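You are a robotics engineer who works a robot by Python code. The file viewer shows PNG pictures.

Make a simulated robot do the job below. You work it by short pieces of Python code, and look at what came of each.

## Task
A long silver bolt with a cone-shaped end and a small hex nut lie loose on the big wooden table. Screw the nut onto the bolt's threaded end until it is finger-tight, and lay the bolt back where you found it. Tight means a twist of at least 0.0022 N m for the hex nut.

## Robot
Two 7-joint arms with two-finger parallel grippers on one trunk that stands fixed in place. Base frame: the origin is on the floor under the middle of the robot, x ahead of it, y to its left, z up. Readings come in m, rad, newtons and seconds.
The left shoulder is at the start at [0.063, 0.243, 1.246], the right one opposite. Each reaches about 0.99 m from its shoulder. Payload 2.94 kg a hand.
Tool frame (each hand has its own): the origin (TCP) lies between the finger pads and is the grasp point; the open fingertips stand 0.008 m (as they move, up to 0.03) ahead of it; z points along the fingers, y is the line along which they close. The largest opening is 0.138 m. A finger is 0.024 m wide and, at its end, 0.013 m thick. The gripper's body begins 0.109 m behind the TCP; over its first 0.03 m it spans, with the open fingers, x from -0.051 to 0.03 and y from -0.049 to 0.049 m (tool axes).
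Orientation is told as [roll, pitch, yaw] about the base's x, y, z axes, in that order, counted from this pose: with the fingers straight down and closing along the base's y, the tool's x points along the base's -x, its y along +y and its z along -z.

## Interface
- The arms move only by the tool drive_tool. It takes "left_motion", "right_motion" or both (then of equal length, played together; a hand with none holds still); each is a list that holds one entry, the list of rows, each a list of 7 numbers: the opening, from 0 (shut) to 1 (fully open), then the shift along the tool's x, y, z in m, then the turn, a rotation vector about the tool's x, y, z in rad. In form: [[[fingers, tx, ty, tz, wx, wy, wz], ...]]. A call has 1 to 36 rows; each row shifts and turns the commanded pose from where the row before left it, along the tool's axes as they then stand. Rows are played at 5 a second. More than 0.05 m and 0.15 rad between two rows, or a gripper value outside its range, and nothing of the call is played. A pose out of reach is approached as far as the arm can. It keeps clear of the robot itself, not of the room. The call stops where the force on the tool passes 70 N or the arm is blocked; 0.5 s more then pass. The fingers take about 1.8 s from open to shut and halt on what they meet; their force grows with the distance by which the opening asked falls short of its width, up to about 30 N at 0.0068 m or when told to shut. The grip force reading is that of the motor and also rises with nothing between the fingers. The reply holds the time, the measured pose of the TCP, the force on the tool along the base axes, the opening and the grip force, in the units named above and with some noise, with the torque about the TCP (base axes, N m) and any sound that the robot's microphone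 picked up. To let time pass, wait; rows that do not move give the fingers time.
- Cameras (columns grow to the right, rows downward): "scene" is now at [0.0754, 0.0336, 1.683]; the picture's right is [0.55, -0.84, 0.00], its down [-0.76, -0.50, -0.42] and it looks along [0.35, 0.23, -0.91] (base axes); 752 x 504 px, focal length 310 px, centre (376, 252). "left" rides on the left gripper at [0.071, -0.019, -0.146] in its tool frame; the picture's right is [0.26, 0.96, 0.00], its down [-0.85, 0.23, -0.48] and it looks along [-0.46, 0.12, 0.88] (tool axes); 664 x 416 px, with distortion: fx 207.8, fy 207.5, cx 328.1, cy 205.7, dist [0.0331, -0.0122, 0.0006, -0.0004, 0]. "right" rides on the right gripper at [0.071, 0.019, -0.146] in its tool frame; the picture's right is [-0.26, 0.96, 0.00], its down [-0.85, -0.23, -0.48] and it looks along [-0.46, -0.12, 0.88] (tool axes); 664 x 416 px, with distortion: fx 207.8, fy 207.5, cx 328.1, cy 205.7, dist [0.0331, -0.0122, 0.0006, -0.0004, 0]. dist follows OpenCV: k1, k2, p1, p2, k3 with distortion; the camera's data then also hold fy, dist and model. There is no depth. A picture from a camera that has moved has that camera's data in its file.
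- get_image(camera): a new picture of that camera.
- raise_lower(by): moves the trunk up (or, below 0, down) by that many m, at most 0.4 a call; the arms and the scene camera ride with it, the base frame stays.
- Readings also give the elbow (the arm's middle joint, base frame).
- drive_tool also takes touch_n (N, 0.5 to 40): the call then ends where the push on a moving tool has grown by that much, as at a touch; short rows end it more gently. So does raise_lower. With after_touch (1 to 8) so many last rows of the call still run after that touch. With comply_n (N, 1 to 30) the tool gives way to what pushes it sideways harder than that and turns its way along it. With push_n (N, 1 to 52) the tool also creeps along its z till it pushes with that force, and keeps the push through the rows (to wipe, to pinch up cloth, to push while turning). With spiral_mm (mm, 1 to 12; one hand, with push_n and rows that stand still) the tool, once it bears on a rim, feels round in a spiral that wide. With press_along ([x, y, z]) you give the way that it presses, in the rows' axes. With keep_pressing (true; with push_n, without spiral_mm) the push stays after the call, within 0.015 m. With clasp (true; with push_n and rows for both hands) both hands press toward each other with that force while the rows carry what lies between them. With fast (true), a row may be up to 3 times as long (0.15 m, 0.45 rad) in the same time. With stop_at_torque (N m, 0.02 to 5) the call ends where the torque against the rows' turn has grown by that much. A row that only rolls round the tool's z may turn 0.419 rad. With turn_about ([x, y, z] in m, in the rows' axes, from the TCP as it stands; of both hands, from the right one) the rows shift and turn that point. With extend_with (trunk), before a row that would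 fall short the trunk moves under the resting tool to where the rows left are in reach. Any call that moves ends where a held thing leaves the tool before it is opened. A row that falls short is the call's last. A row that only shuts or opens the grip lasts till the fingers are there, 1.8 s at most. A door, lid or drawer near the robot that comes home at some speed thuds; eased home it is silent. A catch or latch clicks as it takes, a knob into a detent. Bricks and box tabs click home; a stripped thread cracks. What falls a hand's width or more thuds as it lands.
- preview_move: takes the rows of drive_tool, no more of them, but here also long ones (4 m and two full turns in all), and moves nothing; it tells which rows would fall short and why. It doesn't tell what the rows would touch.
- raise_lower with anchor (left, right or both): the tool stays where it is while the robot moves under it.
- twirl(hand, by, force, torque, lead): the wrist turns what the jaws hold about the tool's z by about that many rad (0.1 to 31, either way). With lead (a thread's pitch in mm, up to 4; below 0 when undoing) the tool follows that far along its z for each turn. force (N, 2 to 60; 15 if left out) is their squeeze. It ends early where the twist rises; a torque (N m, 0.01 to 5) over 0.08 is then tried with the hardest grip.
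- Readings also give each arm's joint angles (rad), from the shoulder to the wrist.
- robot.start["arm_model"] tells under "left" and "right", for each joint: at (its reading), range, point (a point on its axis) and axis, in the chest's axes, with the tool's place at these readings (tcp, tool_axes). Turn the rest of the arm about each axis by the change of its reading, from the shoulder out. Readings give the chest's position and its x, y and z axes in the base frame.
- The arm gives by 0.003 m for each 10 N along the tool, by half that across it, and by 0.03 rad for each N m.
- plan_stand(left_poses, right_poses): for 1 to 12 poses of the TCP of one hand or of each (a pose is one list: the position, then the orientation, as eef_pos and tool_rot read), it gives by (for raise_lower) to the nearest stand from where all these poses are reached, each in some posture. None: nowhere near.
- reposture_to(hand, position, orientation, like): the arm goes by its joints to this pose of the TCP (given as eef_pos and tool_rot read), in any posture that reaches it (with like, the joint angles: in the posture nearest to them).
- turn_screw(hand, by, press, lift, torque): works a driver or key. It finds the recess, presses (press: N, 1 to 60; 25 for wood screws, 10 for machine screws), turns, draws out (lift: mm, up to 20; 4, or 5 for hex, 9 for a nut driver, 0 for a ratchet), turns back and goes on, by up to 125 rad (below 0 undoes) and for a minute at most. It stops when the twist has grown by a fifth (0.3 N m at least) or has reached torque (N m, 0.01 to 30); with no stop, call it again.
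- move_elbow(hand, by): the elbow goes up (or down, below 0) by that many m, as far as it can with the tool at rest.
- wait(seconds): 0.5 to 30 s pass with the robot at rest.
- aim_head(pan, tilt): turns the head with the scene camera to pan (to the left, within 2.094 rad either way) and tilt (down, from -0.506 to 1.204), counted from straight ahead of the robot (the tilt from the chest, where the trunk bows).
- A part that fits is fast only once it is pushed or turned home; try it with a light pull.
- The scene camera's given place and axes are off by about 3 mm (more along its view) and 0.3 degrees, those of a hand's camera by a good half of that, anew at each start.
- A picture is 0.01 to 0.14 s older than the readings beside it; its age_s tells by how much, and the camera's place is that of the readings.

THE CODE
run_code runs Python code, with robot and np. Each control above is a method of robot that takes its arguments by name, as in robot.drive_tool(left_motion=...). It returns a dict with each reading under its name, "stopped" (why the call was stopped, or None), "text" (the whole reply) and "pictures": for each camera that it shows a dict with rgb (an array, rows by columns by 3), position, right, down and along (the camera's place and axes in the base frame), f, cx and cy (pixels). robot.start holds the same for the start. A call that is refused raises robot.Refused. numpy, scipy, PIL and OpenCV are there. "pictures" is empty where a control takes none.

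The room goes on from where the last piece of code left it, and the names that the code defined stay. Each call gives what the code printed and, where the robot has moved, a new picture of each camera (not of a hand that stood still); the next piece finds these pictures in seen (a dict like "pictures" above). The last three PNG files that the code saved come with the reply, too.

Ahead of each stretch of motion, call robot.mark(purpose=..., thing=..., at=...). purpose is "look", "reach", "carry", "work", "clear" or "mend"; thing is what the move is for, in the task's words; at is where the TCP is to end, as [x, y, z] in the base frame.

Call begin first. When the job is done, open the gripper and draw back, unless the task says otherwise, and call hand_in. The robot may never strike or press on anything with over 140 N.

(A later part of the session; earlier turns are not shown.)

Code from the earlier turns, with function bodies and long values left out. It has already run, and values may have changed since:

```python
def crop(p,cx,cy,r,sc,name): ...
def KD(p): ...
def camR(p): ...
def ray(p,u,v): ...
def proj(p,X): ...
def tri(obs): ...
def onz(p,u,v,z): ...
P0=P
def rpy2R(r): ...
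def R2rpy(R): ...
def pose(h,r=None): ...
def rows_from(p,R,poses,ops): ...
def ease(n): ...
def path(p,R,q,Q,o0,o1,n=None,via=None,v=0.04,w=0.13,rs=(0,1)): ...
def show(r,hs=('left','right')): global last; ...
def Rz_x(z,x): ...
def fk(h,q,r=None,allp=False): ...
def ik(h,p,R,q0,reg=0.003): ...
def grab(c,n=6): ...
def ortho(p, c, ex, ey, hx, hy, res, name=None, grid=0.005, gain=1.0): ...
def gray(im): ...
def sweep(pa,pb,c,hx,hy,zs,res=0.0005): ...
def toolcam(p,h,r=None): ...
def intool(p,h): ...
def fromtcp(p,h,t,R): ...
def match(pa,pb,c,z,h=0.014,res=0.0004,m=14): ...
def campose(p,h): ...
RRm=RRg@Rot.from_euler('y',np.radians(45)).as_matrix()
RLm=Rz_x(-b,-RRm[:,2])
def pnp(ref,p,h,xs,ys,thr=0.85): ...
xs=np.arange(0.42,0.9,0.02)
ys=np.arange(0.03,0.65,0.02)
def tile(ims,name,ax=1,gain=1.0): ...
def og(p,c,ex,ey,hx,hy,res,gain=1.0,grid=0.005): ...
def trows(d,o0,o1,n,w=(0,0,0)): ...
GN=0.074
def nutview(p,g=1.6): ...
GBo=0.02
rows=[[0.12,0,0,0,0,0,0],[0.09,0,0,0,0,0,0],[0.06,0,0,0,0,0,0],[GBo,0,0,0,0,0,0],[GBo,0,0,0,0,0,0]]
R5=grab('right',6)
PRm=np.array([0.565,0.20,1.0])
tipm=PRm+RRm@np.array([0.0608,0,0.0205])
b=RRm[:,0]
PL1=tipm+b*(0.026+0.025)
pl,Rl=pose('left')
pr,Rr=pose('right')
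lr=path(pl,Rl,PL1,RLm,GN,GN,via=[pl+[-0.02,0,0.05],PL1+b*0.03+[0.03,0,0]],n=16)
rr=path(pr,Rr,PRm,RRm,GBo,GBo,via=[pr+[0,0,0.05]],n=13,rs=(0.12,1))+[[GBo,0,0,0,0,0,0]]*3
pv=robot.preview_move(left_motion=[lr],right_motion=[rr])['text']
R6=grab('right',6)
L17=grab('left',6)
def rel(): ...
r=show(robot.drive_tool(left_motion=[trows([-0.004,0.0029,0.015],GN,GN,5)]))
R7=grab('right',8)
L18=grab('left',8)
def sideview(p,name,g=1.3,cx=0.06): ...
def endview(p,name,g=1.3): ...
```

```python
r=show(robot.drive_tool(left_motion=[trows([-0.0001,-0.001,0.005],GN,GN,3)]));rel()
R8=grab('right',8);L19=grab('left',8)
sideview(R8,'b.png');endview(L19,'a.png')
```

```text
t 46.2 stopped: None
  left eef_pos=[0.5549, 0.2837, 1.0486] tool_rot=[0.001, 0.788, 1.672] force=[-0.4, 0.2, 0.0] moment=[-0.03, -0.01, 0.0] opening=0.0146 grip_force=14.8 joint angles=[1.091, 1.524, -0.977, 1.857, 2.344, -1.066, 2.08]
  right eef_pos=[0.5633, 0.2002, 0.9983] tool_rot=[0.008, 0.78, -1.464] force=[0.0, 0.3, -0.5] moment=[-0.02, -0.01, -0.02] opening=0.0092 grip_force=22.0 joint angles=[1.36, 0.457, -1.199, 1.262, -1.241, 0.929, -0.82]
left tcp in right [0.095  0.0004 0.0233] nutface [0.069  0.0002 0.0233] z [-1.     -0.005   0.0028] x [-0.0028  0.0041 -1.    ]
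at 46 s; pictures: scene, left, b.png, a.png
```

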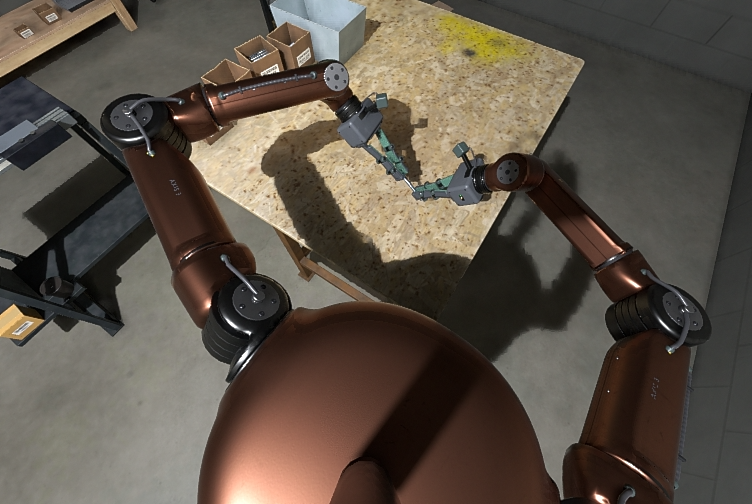

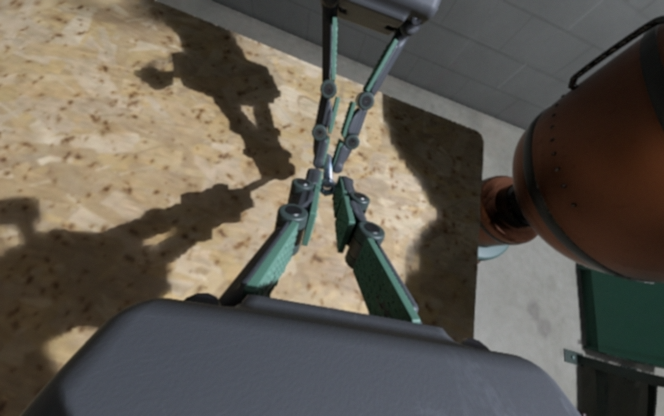

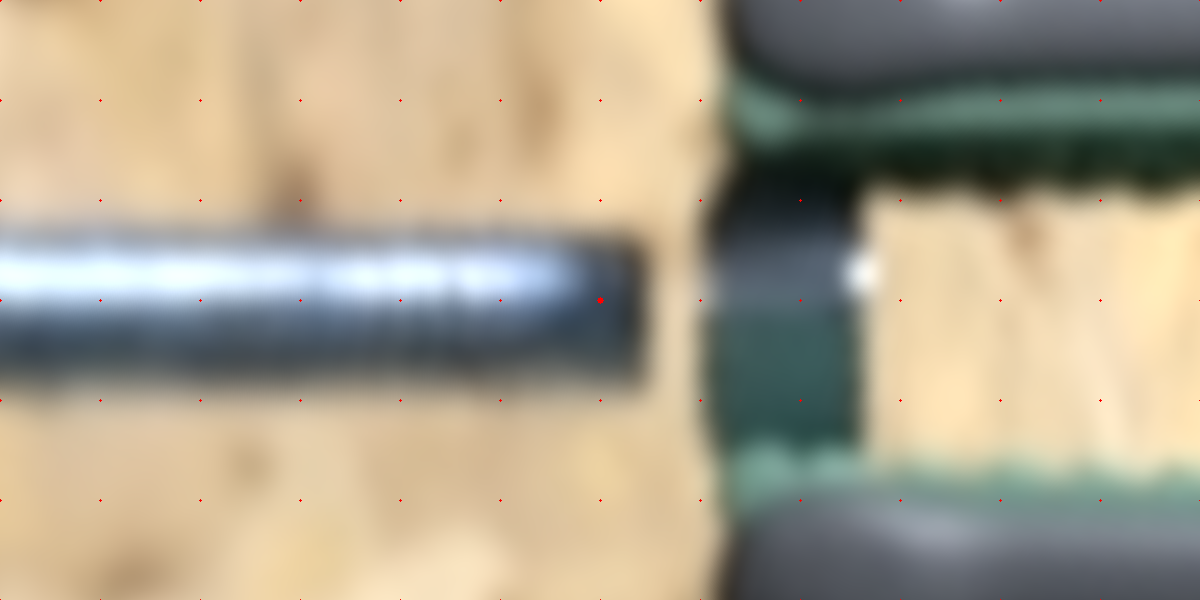

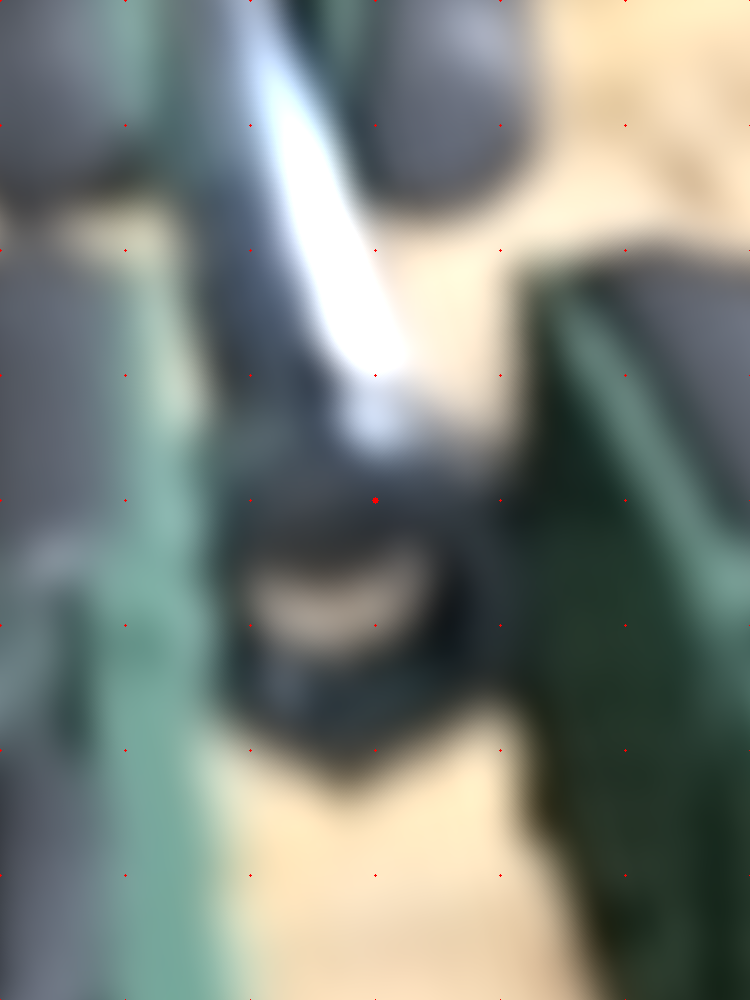

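```python
rows=[[GN,0.0003,0.0002,0.001,0,0,0]]*2+[[GN,0,0,0.0006,0,0,0]]*12
r=show(robot.drive_tool(left_motion=[rows],touch_n=3));rel()
R9=grab('right',8);L20=grab('left',8)
sideview(R9,'b.png');endview(L20,'a.png',1.8)
```

```text
t 48.1 stopped: stopped in row 7 (left hand): the force on the tool changed by as much as was asked; the commanded pose now lies on the row's line, as far along as the tool got
  left eef_pos=[0.5548, 0.2801, 1.0469] tool_rot=[-0.003, 0.786, 1.67] force=[0.4, 1.7, 0.4] moment=[0.08, -0.03, -0.02] opening=0.0146 grip_force=15.3 joint angles=[1.089, 1.522, -0.977, 1.866, 2.337, -1.058, 2.087]
  right eef_pos=[0.5632, 0.2008, 0.9983] tool_rot=[0.011, 0.782, -1.463] force=[-0.5, -0.7, -0.9] moment=[0.03, -0.03, 0.01] opening=0.0092 grip_force=22.4 joint angles=[1.358, 0.459, -1.197, 1.26, -1.239, 0.93, -0.826]
left tcp in right [ 0.0908 -0.0001  0.0217] nutface [ 0.0648 -0.0001  0.0218] z [-1.     -0.0031  0.0028] x [-0.0028  0.0049 -1.    ]
at 48 s; pictures: scene, b.png, a.png
```

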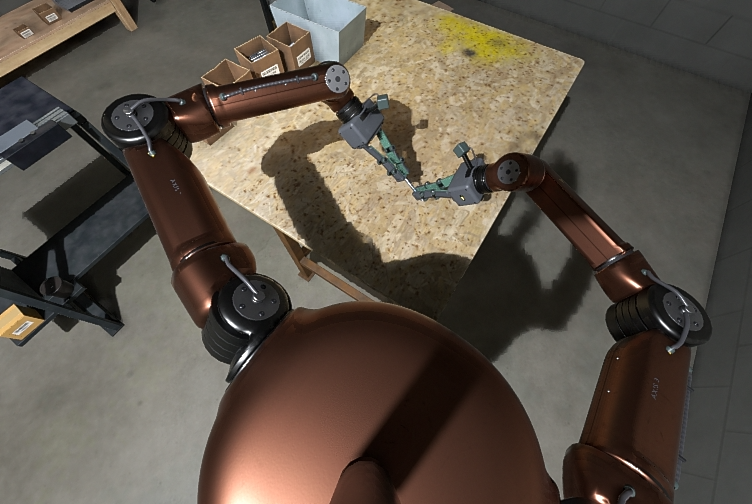

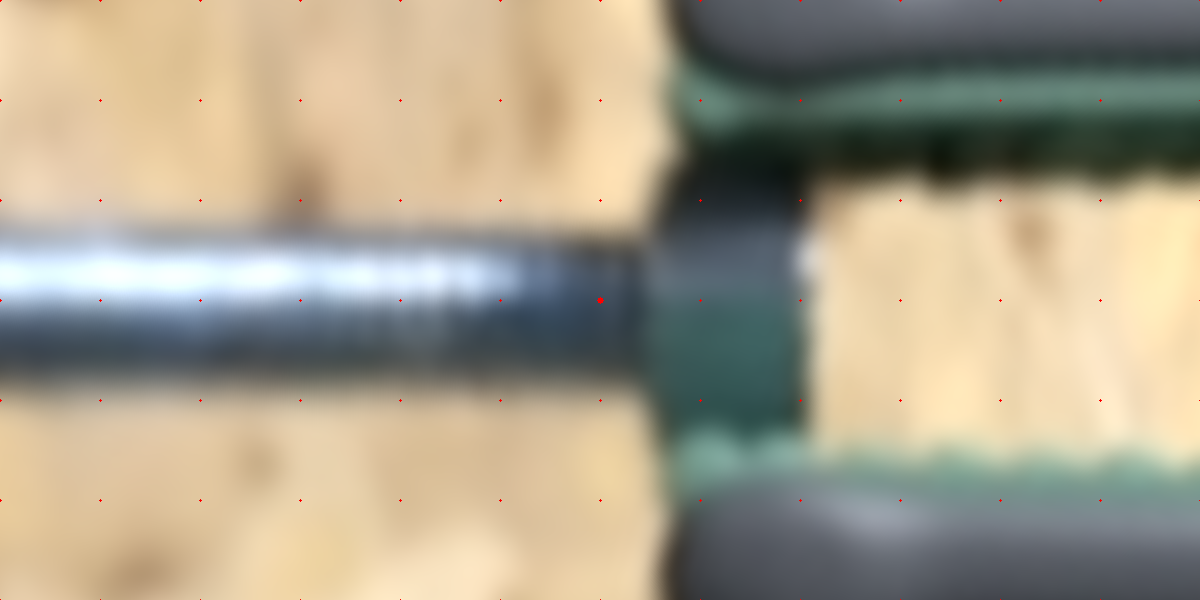

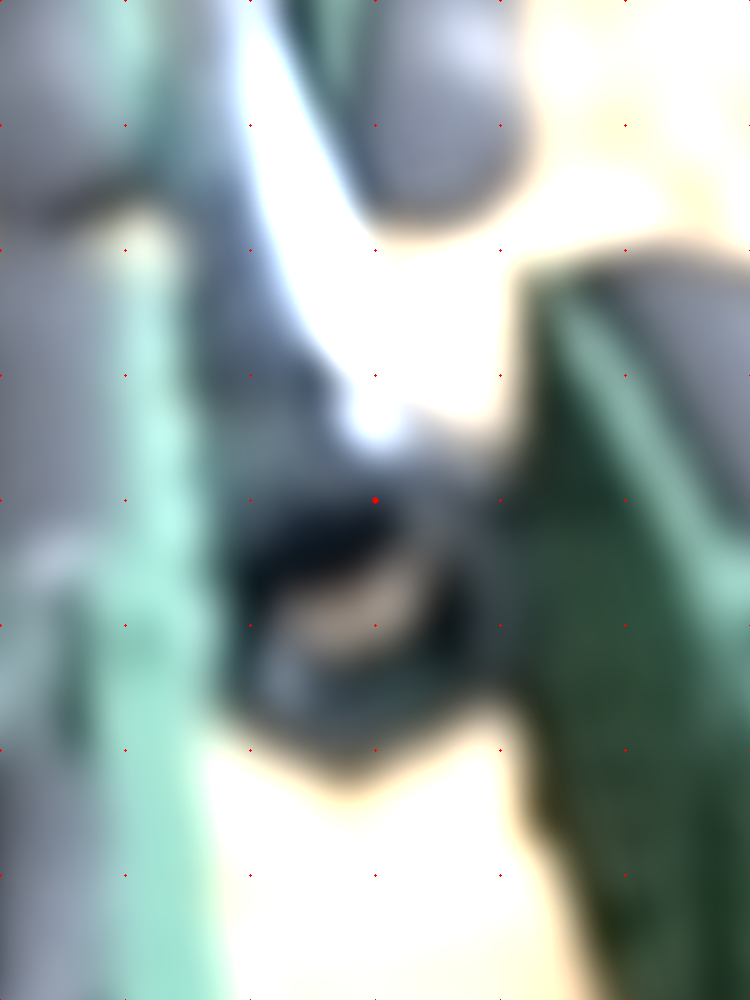

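```python
rows=[[GN,0.0006,-0.00015,-0.0001,0,0,0]]*2+[[GN,0,0,0.0003,0,0,0]]*2+[[GN,0,0,0,0,0,0]]*3
r=show(robot.drive_tool(left_motion=[rows]));rel()
def ftool(r):
    Rl=pose('left')[1]
    fl=np.array(r.get('left_mean force',r['left_force']));fr=np.array(r.get('right_mean force',r['right_force']))
    print('force on left in left tool',Rl.T@fl,'from right',-Rl.T@fr)
ftool(r)
R10=grab('right',8);L21=grab('left',8)
sideview(R10,'b.png');endview(L21,'a.png',1.5)
```

```text
t 49.6 stopped: None
  left eef_pos=[0.5545, 0.2797, 1.0466] tool_rot=[-0.001, 0.786, 1.67] force=[0.2, 1.0, -0.7] moment=[0.08, 0.01, -0.01] opening=0.0146 grip_force=15.3 joint angles=[1.091, 1.52, -0.979, 1.866, 2.337, -1.059, 2.087]
  right eef_pos=[0.5628, 0.2005, 0.9978] tool_rot=[0.009, 0.783, -1.464] force=[0.8, -1.3, 0.4] moment=[0.01, 0.01, 0.02] opening=0.0092 grip_force=21.9 joint angles=[1.356, 0.461, -1.197, 1.264, -1.239, 0.927, -0.822]
left tcp in right [ 0.0909 -0.      0.0216] nutface [ 0.0649 -0.0001  0.0216] z [-1.     -0.0044  0.0018] x [-0.0018  0.0036 -1.    ]
force on left in left tool [-0.8932  0.3068  0.1101] from right [-0.7221  0.1822 -0.2562]
at 50 s; pictures: scene, b.png, a.png
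```

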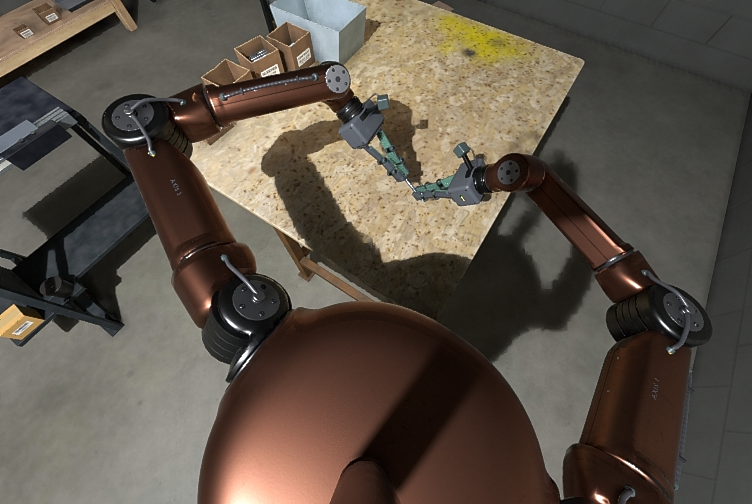

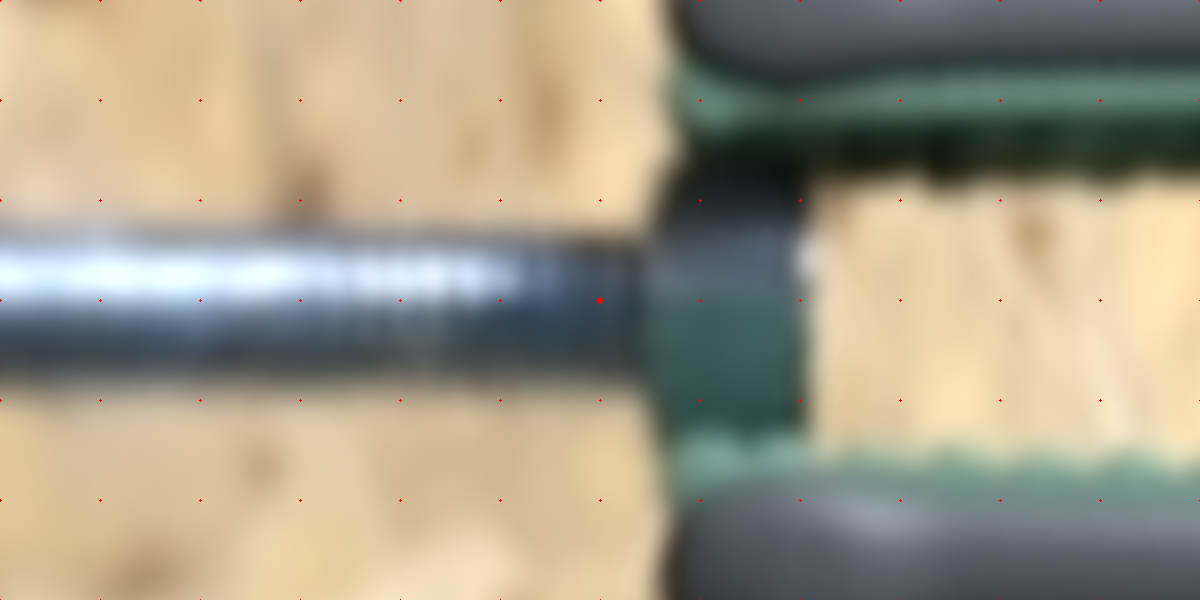

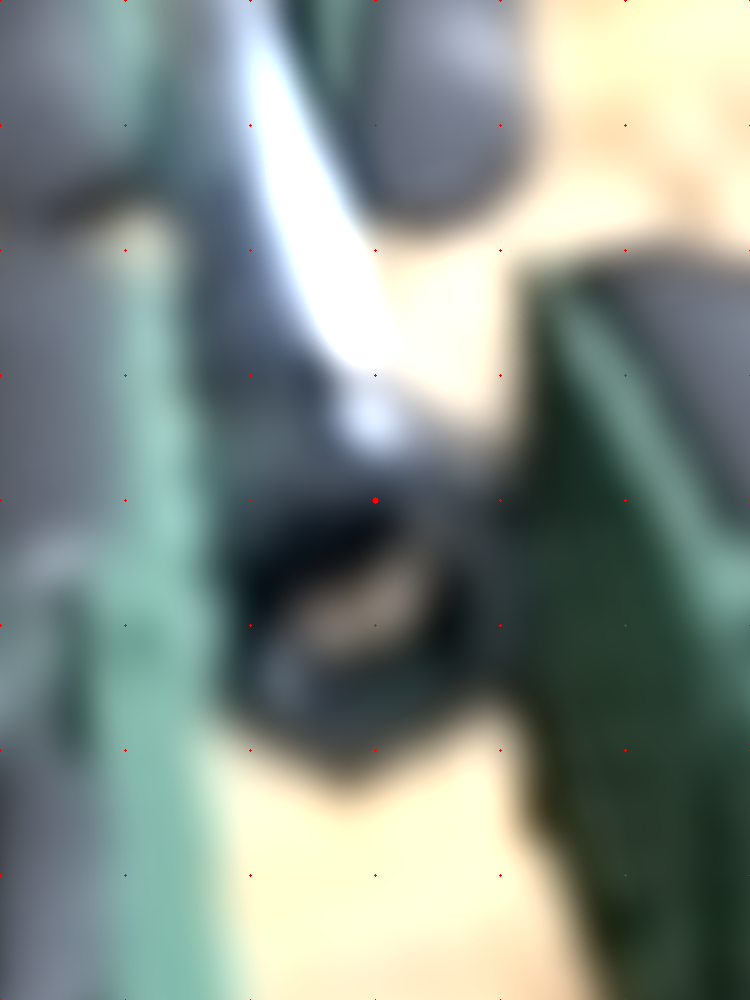

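```python
robot.mark(purpose='work',thing='hex nut',at=[float(x) for x in pose('left')[0]-b*0.001])
rows=[[GN,0,0,0,0,0,0]]+[[GN,0,0,0,0,0,float(a)] for a in np.array([.1,.2]+[.3177]*8+[.2,.1])]+[[GN,0,0,0,0,0,0]]*2
r=show(robot.drive_tool(left_motion=[rows],push_n=4));rel();ftool(r);print(r['text'].split('head pan')[1])
R11=grab('right',8);L22=grab('left',8)
sideview(R11,'b.png');endview(L22,'a.png',1.5)
```

```text
t 52.9 stopped: None
  left eef_pos=[0.5546, 0.2774, 1.0456] tool_rot=[0.006, -0.787, -1.473] force=[0.1, 4.6, 0.9] moment=[0.15, 0.0, 0.01] opening=0.0146 grip_force=14.8 joint angles=[0.71, 1.346, -0.44, 1.881, 2.096, -1.255, -0.883]
  right eef_pos=[0.5646, 0.1984, 0.9974] tool_rot=[0.009, 0.781, -1.464] force=[-0.5, -3.9, -0.9] moment=[0.02, 0.0, 0.02] opening=0.0092 grip_force=22.0 joint angles=[1.356, 0.461, -1.197, 1.262, -1.239, 0.93, -0.826]
left tcp in right [ 0.0905 -0.0017  0.0218] nutface [ 0.0645 -0.0017  0.0219] z [-1.     -0.0004  0.0028] x [ 0.0028 -0.0026  1.    ]
force on left in left tool [ 2.1338 -0.1541 -3.1899] from right [ 2.0267 -0.142  -3.1814]
, tilt: [0.583, 1.138]
at 53 s; pictures: scene, left, b.png, a.png
```

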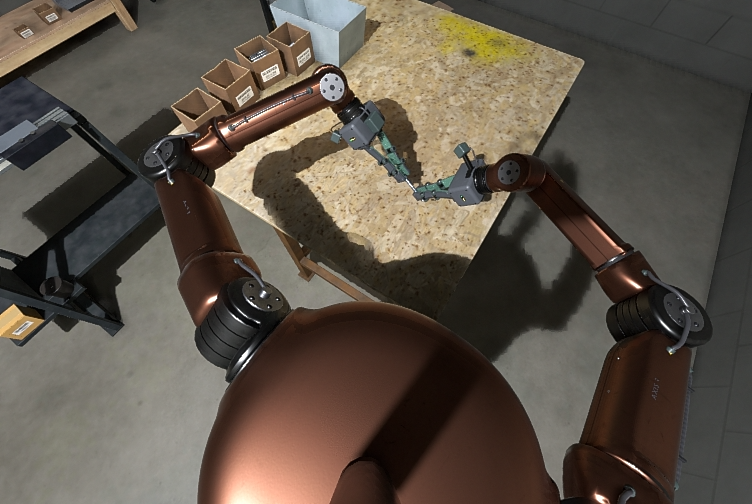

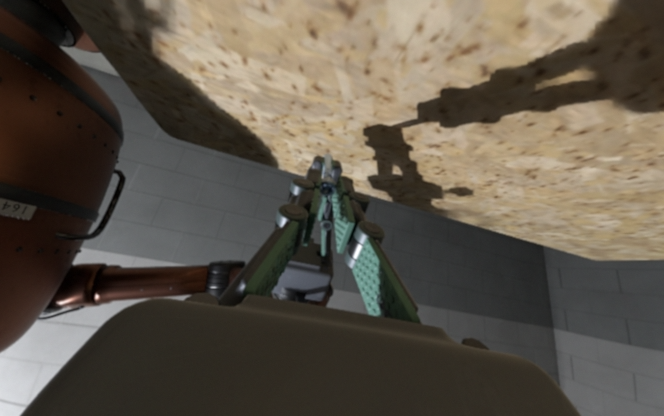

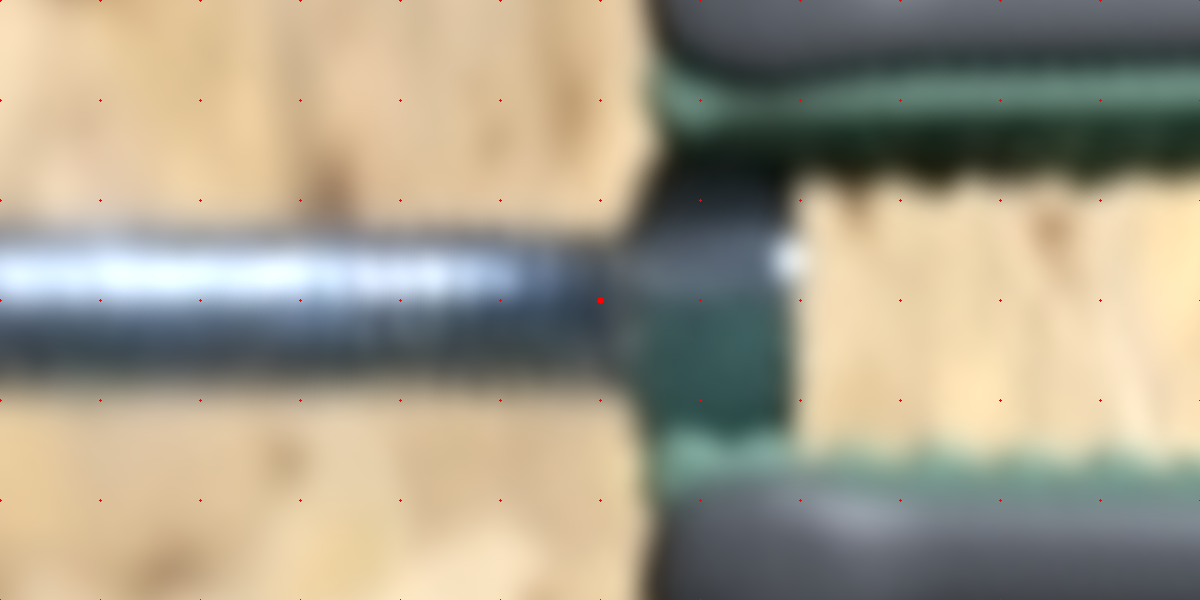

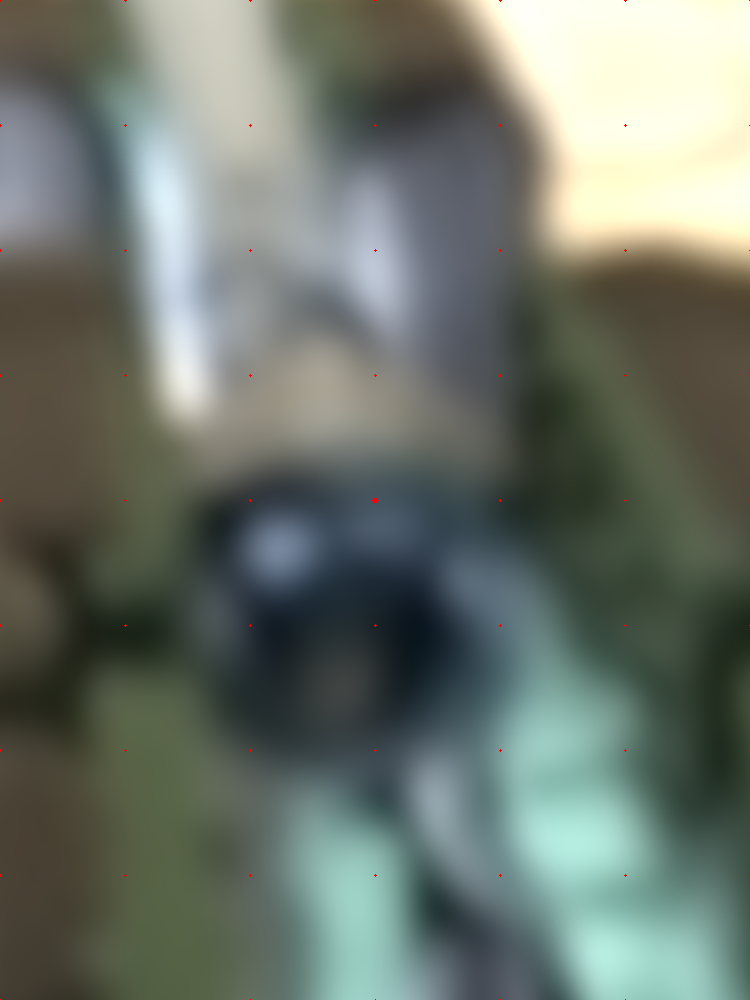

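```python
rows=[[GN,0.0005,0,0,0,0,0.12],[GN,0.0004,-0.0001,0,0,0,0.25]]+[[GN,0,0,0,0,0,0.3]]*4+[[GN,0,0,0,0,0,0.2],[GN,0,0,-0.0005,0,0,0.1]]+[[GN,0,0,-0.0007,0,0,0]]*2+[[GN,0,0,0,0,0,0]]*3
print(robot.preview_move(left_motion=[rows])['text'])
r=show(robot.drive_tool(left_motion=[rows]));rel();ftool(r);print(r['left_elbow'],[l for l in r['text'].split('\n') if 'allow' in l or 'heard' in l])
R12=grab('right',8);L23=grab('left',8)
sideview(R12,'b.png');endview(L23,'a.png',1.5)
```

```text
every row is in reach
t 55.6 stopped: None
  left eef_pos=[0.5547, 0.2787, 1.0455] tool_rot=[0.764, 0.217, 3.025] force=[-1.0, 2.1, 1.7] moment=[0.02, 0.03, 0.0] opening=0.0146 grip_force=15.0 joint angles=[0.597, 1.182, -0.204, 1.887, 1.953, -1.428, -2.676]
  right eef_pos=[0.563, 0.2, 0.9979] tool_rot=[0.008, 0.779, -1.465] force=[1.2, -1.8, -2.0] moment=[-0.11, -0.02, 0.0] opening=0.0092 grip_force=22.1 joint angles=[1.36, 0.459, -1.199, 1.262, -1.241, 0.93, -0.82]
left tcp in right [ 0.0898 -0.0001  0.0217] nutface [ 0.0638 -0.0001  0.0218] z [-1.     -0.001   0.0036] x [-0.002   0.9549 -0.2969]
force on left in left tool [ 0.1321 -0.8094 -2.6497] from right [-0.1643  0.0031 -3.1104]
[0.2092, 0.574, 1.1332] ["left joints allow a turn about the tool's z of: [0.349, -5.934]"]
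at 56 s; pictures: scene, left, b.png, a.png
```

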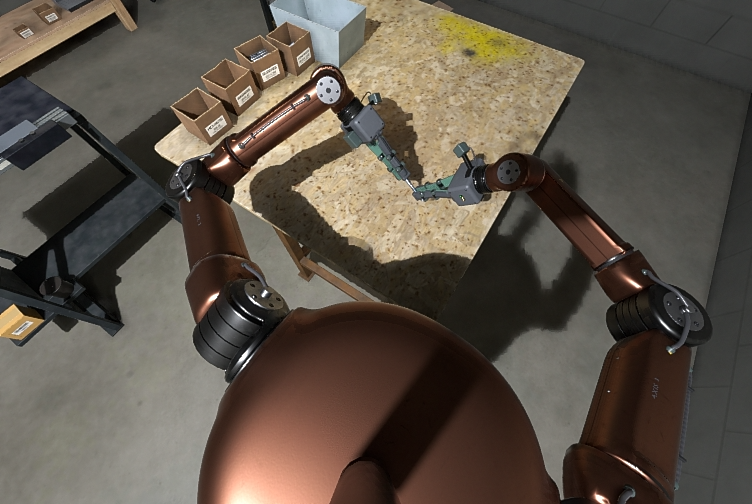

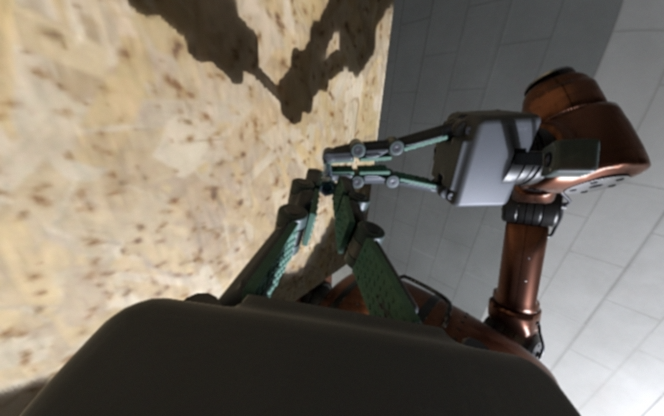

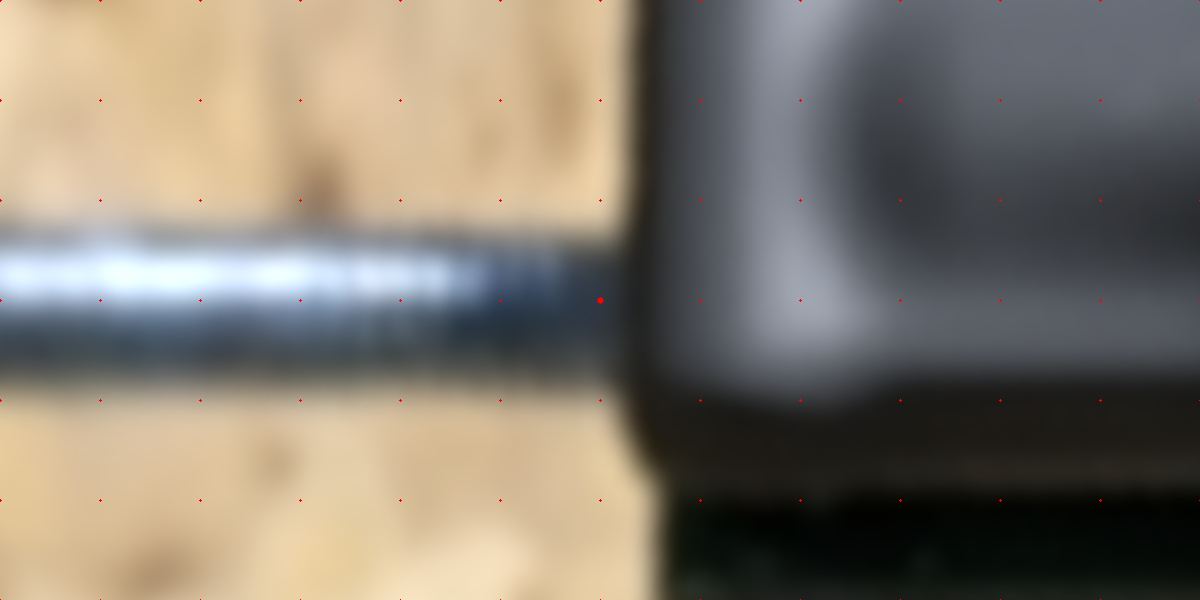

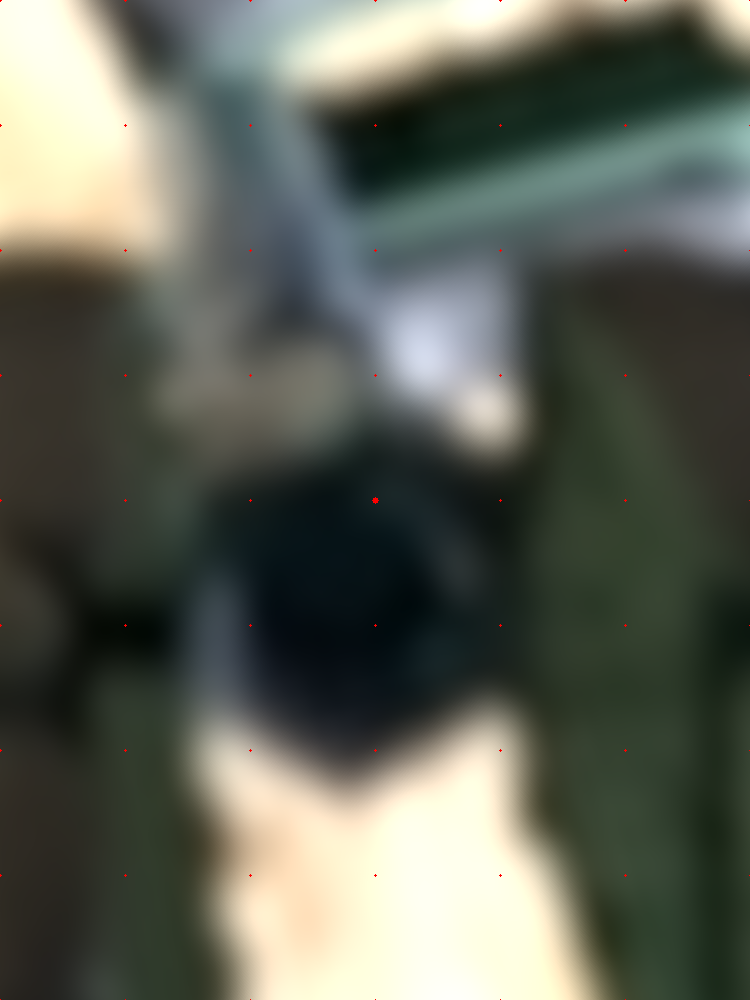

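```python
rows=[[GN,0,0,-0.00075,0,0,0]]*4+[[GN,0,0,0,0,0,0]]*4
r=show(robot.drive_tool(left_motion=[rows]));rel();ftool(r)
R13=grab('right',8);L24=grab('left',8)
sideview(R13,'b.png');endview(L24,'a.png',1.5)
```

```text
t 57.3 stopped: None
  left eef_pos=[0.555, 0.28, 1.0463] tool_rot=[0.766, 0.215, 3.025] force=[0.6, -3.3, -2.6] moment=[0.09, 0.02, -0.02] opening=0.0146 grip_force=15.4 joint angles=[0.597, 1.183, -0.199, 1.885, 1.958, -1.431, -2.676]
  right eef_pos=[0.5626, 0.201, 0.9983] tool_rot=[0.01, 0.782, -1.464] force=[-0.8, 3.0, 1.0] moment=[-0.04, -0.01, 0.01] opening=0.0092 grip_force=22.1 joint angles=[1.361, 0.457, -1.197, 1.26, -1.239, 0.929, -0.822]
left tcp in right [0.0901 0.0006 0.0219] nutface [0.0641 0.0006 0.0219] z [-1.     -0.0036 -0.0009] x [-0.0032  0.9557 -0.2944]
force on left in left tool [0.9065 0.3752 3.1494] from right [0.8143 0.8198 2.484 ]
at 57 s; pictures: scene, b.png, a.png
```

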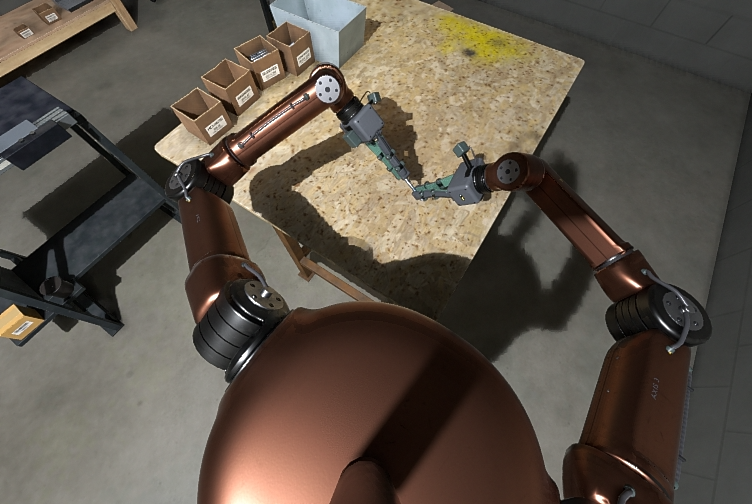

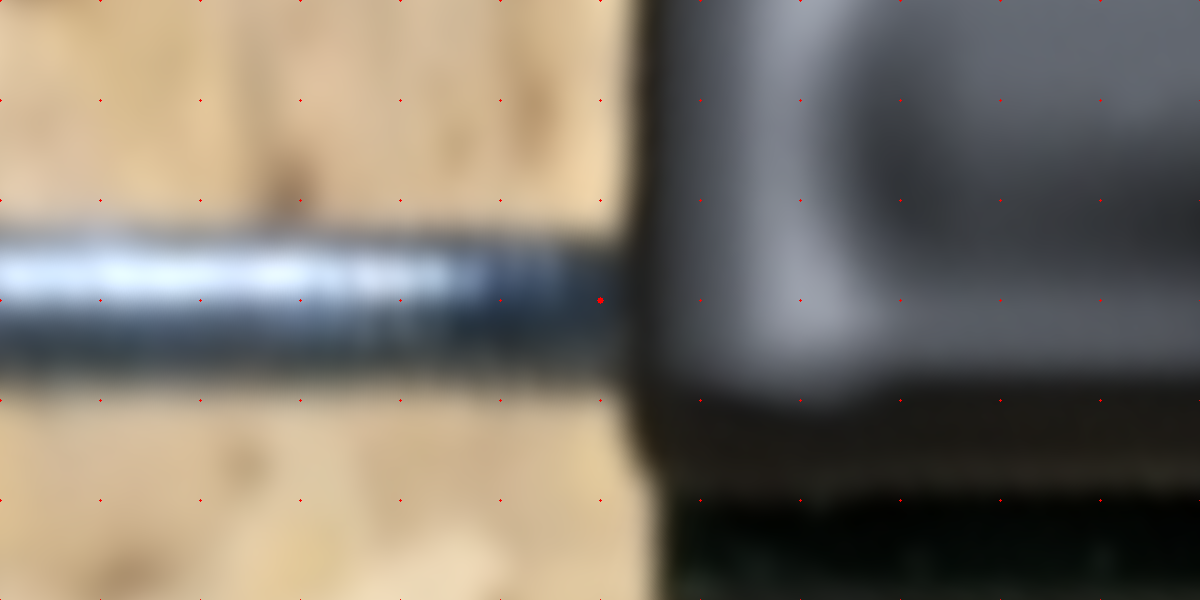

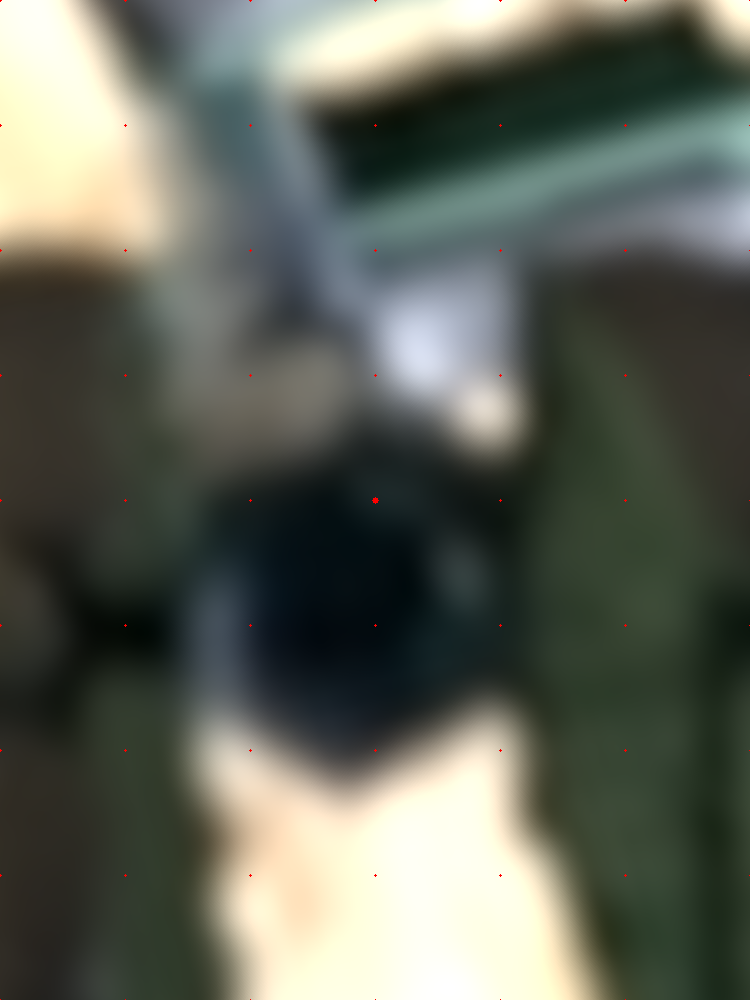

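```python
OP=0.168
ws=np.array([.2]+[.403]*12+[.2]);ws*=np.radians(300)/ws.sum()
rows=[[GN,0.0003,0.0002,0.0015,0,0,0],[OP,0,0,0,0,0,0],[OP,0,0,0,0,0,0]]+[[OP,0,0,0.003/14,0,0,-float(w)] for w in ws]
print(robot.preview_move(left_motion=[rows])['text'])
robot.mark(purpose='work',thing='hex nut',at=[float(x) for x in pose('left')[0]-b*0.033])
r=show(robot.drive_tool(left_motion=[rows]));rel();ftool(r);print(r['left_elbow'],[l for l in r['text'].split('\n') if 'allow' in l or 'heard' in l])
R14=grab('right',8);L25=grab('left',8)
sideview(R14,'b.png');endview(L25,'a.png',1.3)
```

```text
every row is in reach
t 61.6 stopped: None
  left eef_pos=[0.5561, 0.2767, 1.0442] tool_rot=[0.22, 0.763, 1.986] force=[0.2, 0.1, 0.2] moment=[0.01, 0.02, 0.02] opening=0.0228 grip_force=0.0 joint angles=[1.07, 1.51, -0.953, 1.869, 2.316, -1.059, 2.33]
  right eef_pos=[0.5628, 0.2, 0.9998] tool_rot=[0.008, 0.778, -1.465] force=[-0.1, 0.2, -0.8] moment=[-0.02, 0.01, 0.04] opening=0.0092 grip_force=22.2 joint angles=[1.36, 0.459, -1.197, 1.262, -1.239, 0.93, -0.822]
left tcp in right [0.086  0.0013 0.0224] nutface [0.06   0.0012 0.0225] z [-1.     -0.0025  0.0049] x [-0.0053  0.2279 -0.9737]
force on left in left tool [ 0.1304 -0.1848 -0.1971] from right [ 0.7143  0.0819 -0.416 ]
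[0.2047, 0.5894, 1.2763] ["left joints allow a turn about the tool's z of: [5.585, -0.698]"]
at 62 s; pictures: scene, left, b.png, a.png
```

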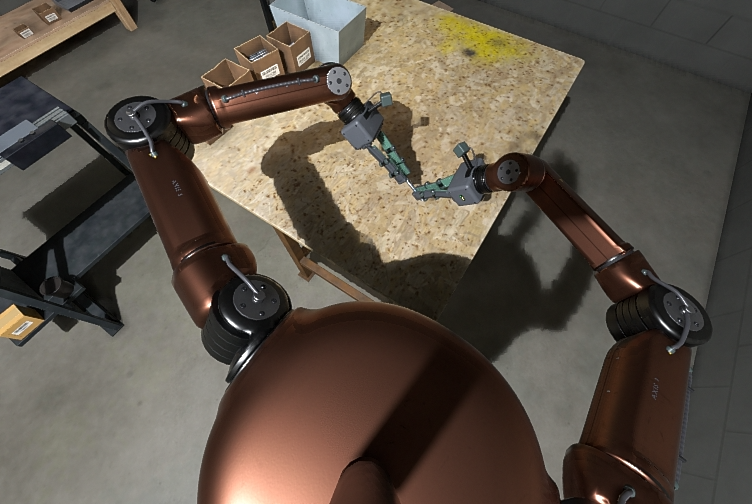

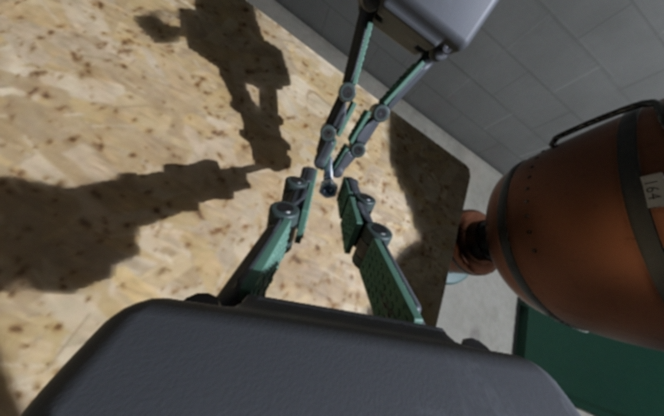

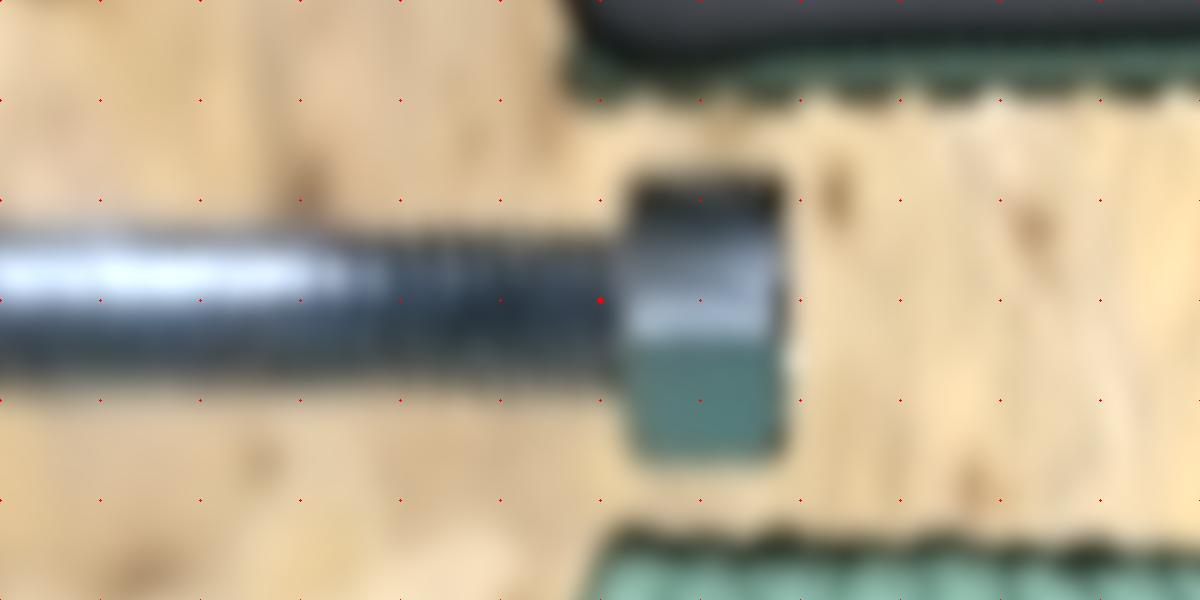

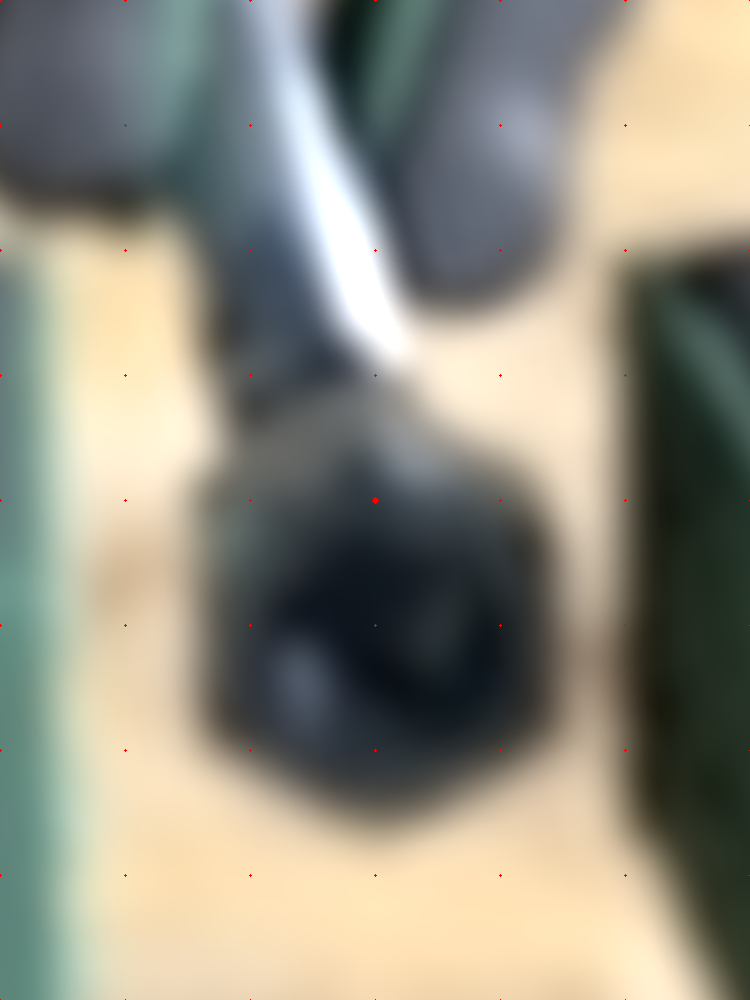

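```python
def after(r,cx=0.05):
    rel();ftool(r);print(r['left_elbow'],[l for l in r['text'].split('\n') if 'allow' in l]);print(r['text'].split('head pan')[1])
    Rp=grab('right',6);Lp=grab('left',6)
    sideview(Rp,'b.png',cx=cx);endview(Lp,'a.png',1.3);return Rp,Lp
r=show(robot.twirl(hand='left',by=31,force=12,lead=1.38))
R15,L26=after(r)
```

```text
t 118.9 stopped: None
  left eef_pos=[0.5558, 0.2719, 1.0404] tool_rot=[0.745, 0.214, 3.027] force=[0.8, 0.4, -0.5] moment=[0.0, 0.02, -0.01] opening=0.0228 grip_force=0.0 joint angles=[0.557, 0.93, 0.009, 1.909, 1.754, -1.677, -2.583]
  right eef_pos=[0.5629, 0.1998, 0.9994] tool_rot=[0.008, 0.778, -1.465] force=[0.3, -0.2, -0.5] moment=[-0.05, 0.01, 0.01] opening=0.0092 grip_force=21.9 joint angles=[1.36, 0.459, -1.197, 1.262, -1.239, 0.93, -0.822]
left tcp in right [0.0804 0.0004 0.0216] nutface [0.0544 0.0005 0.0223] z [-0.9997  0.0039  0.0234] x [-0.0031  0.9559 -0.2936]
force on left in left tool [ 0.1042 -0.8588  0.4359] from right [ 0.3389 -0.4557  0.0975]
[0.2273, 0.5299, 1.0551] []
, tilt: [0.583, 1.138]
fingers rolled: 27.227
strokes: 9
at 119 s; pictures: scene, left, b.png, a.png
```

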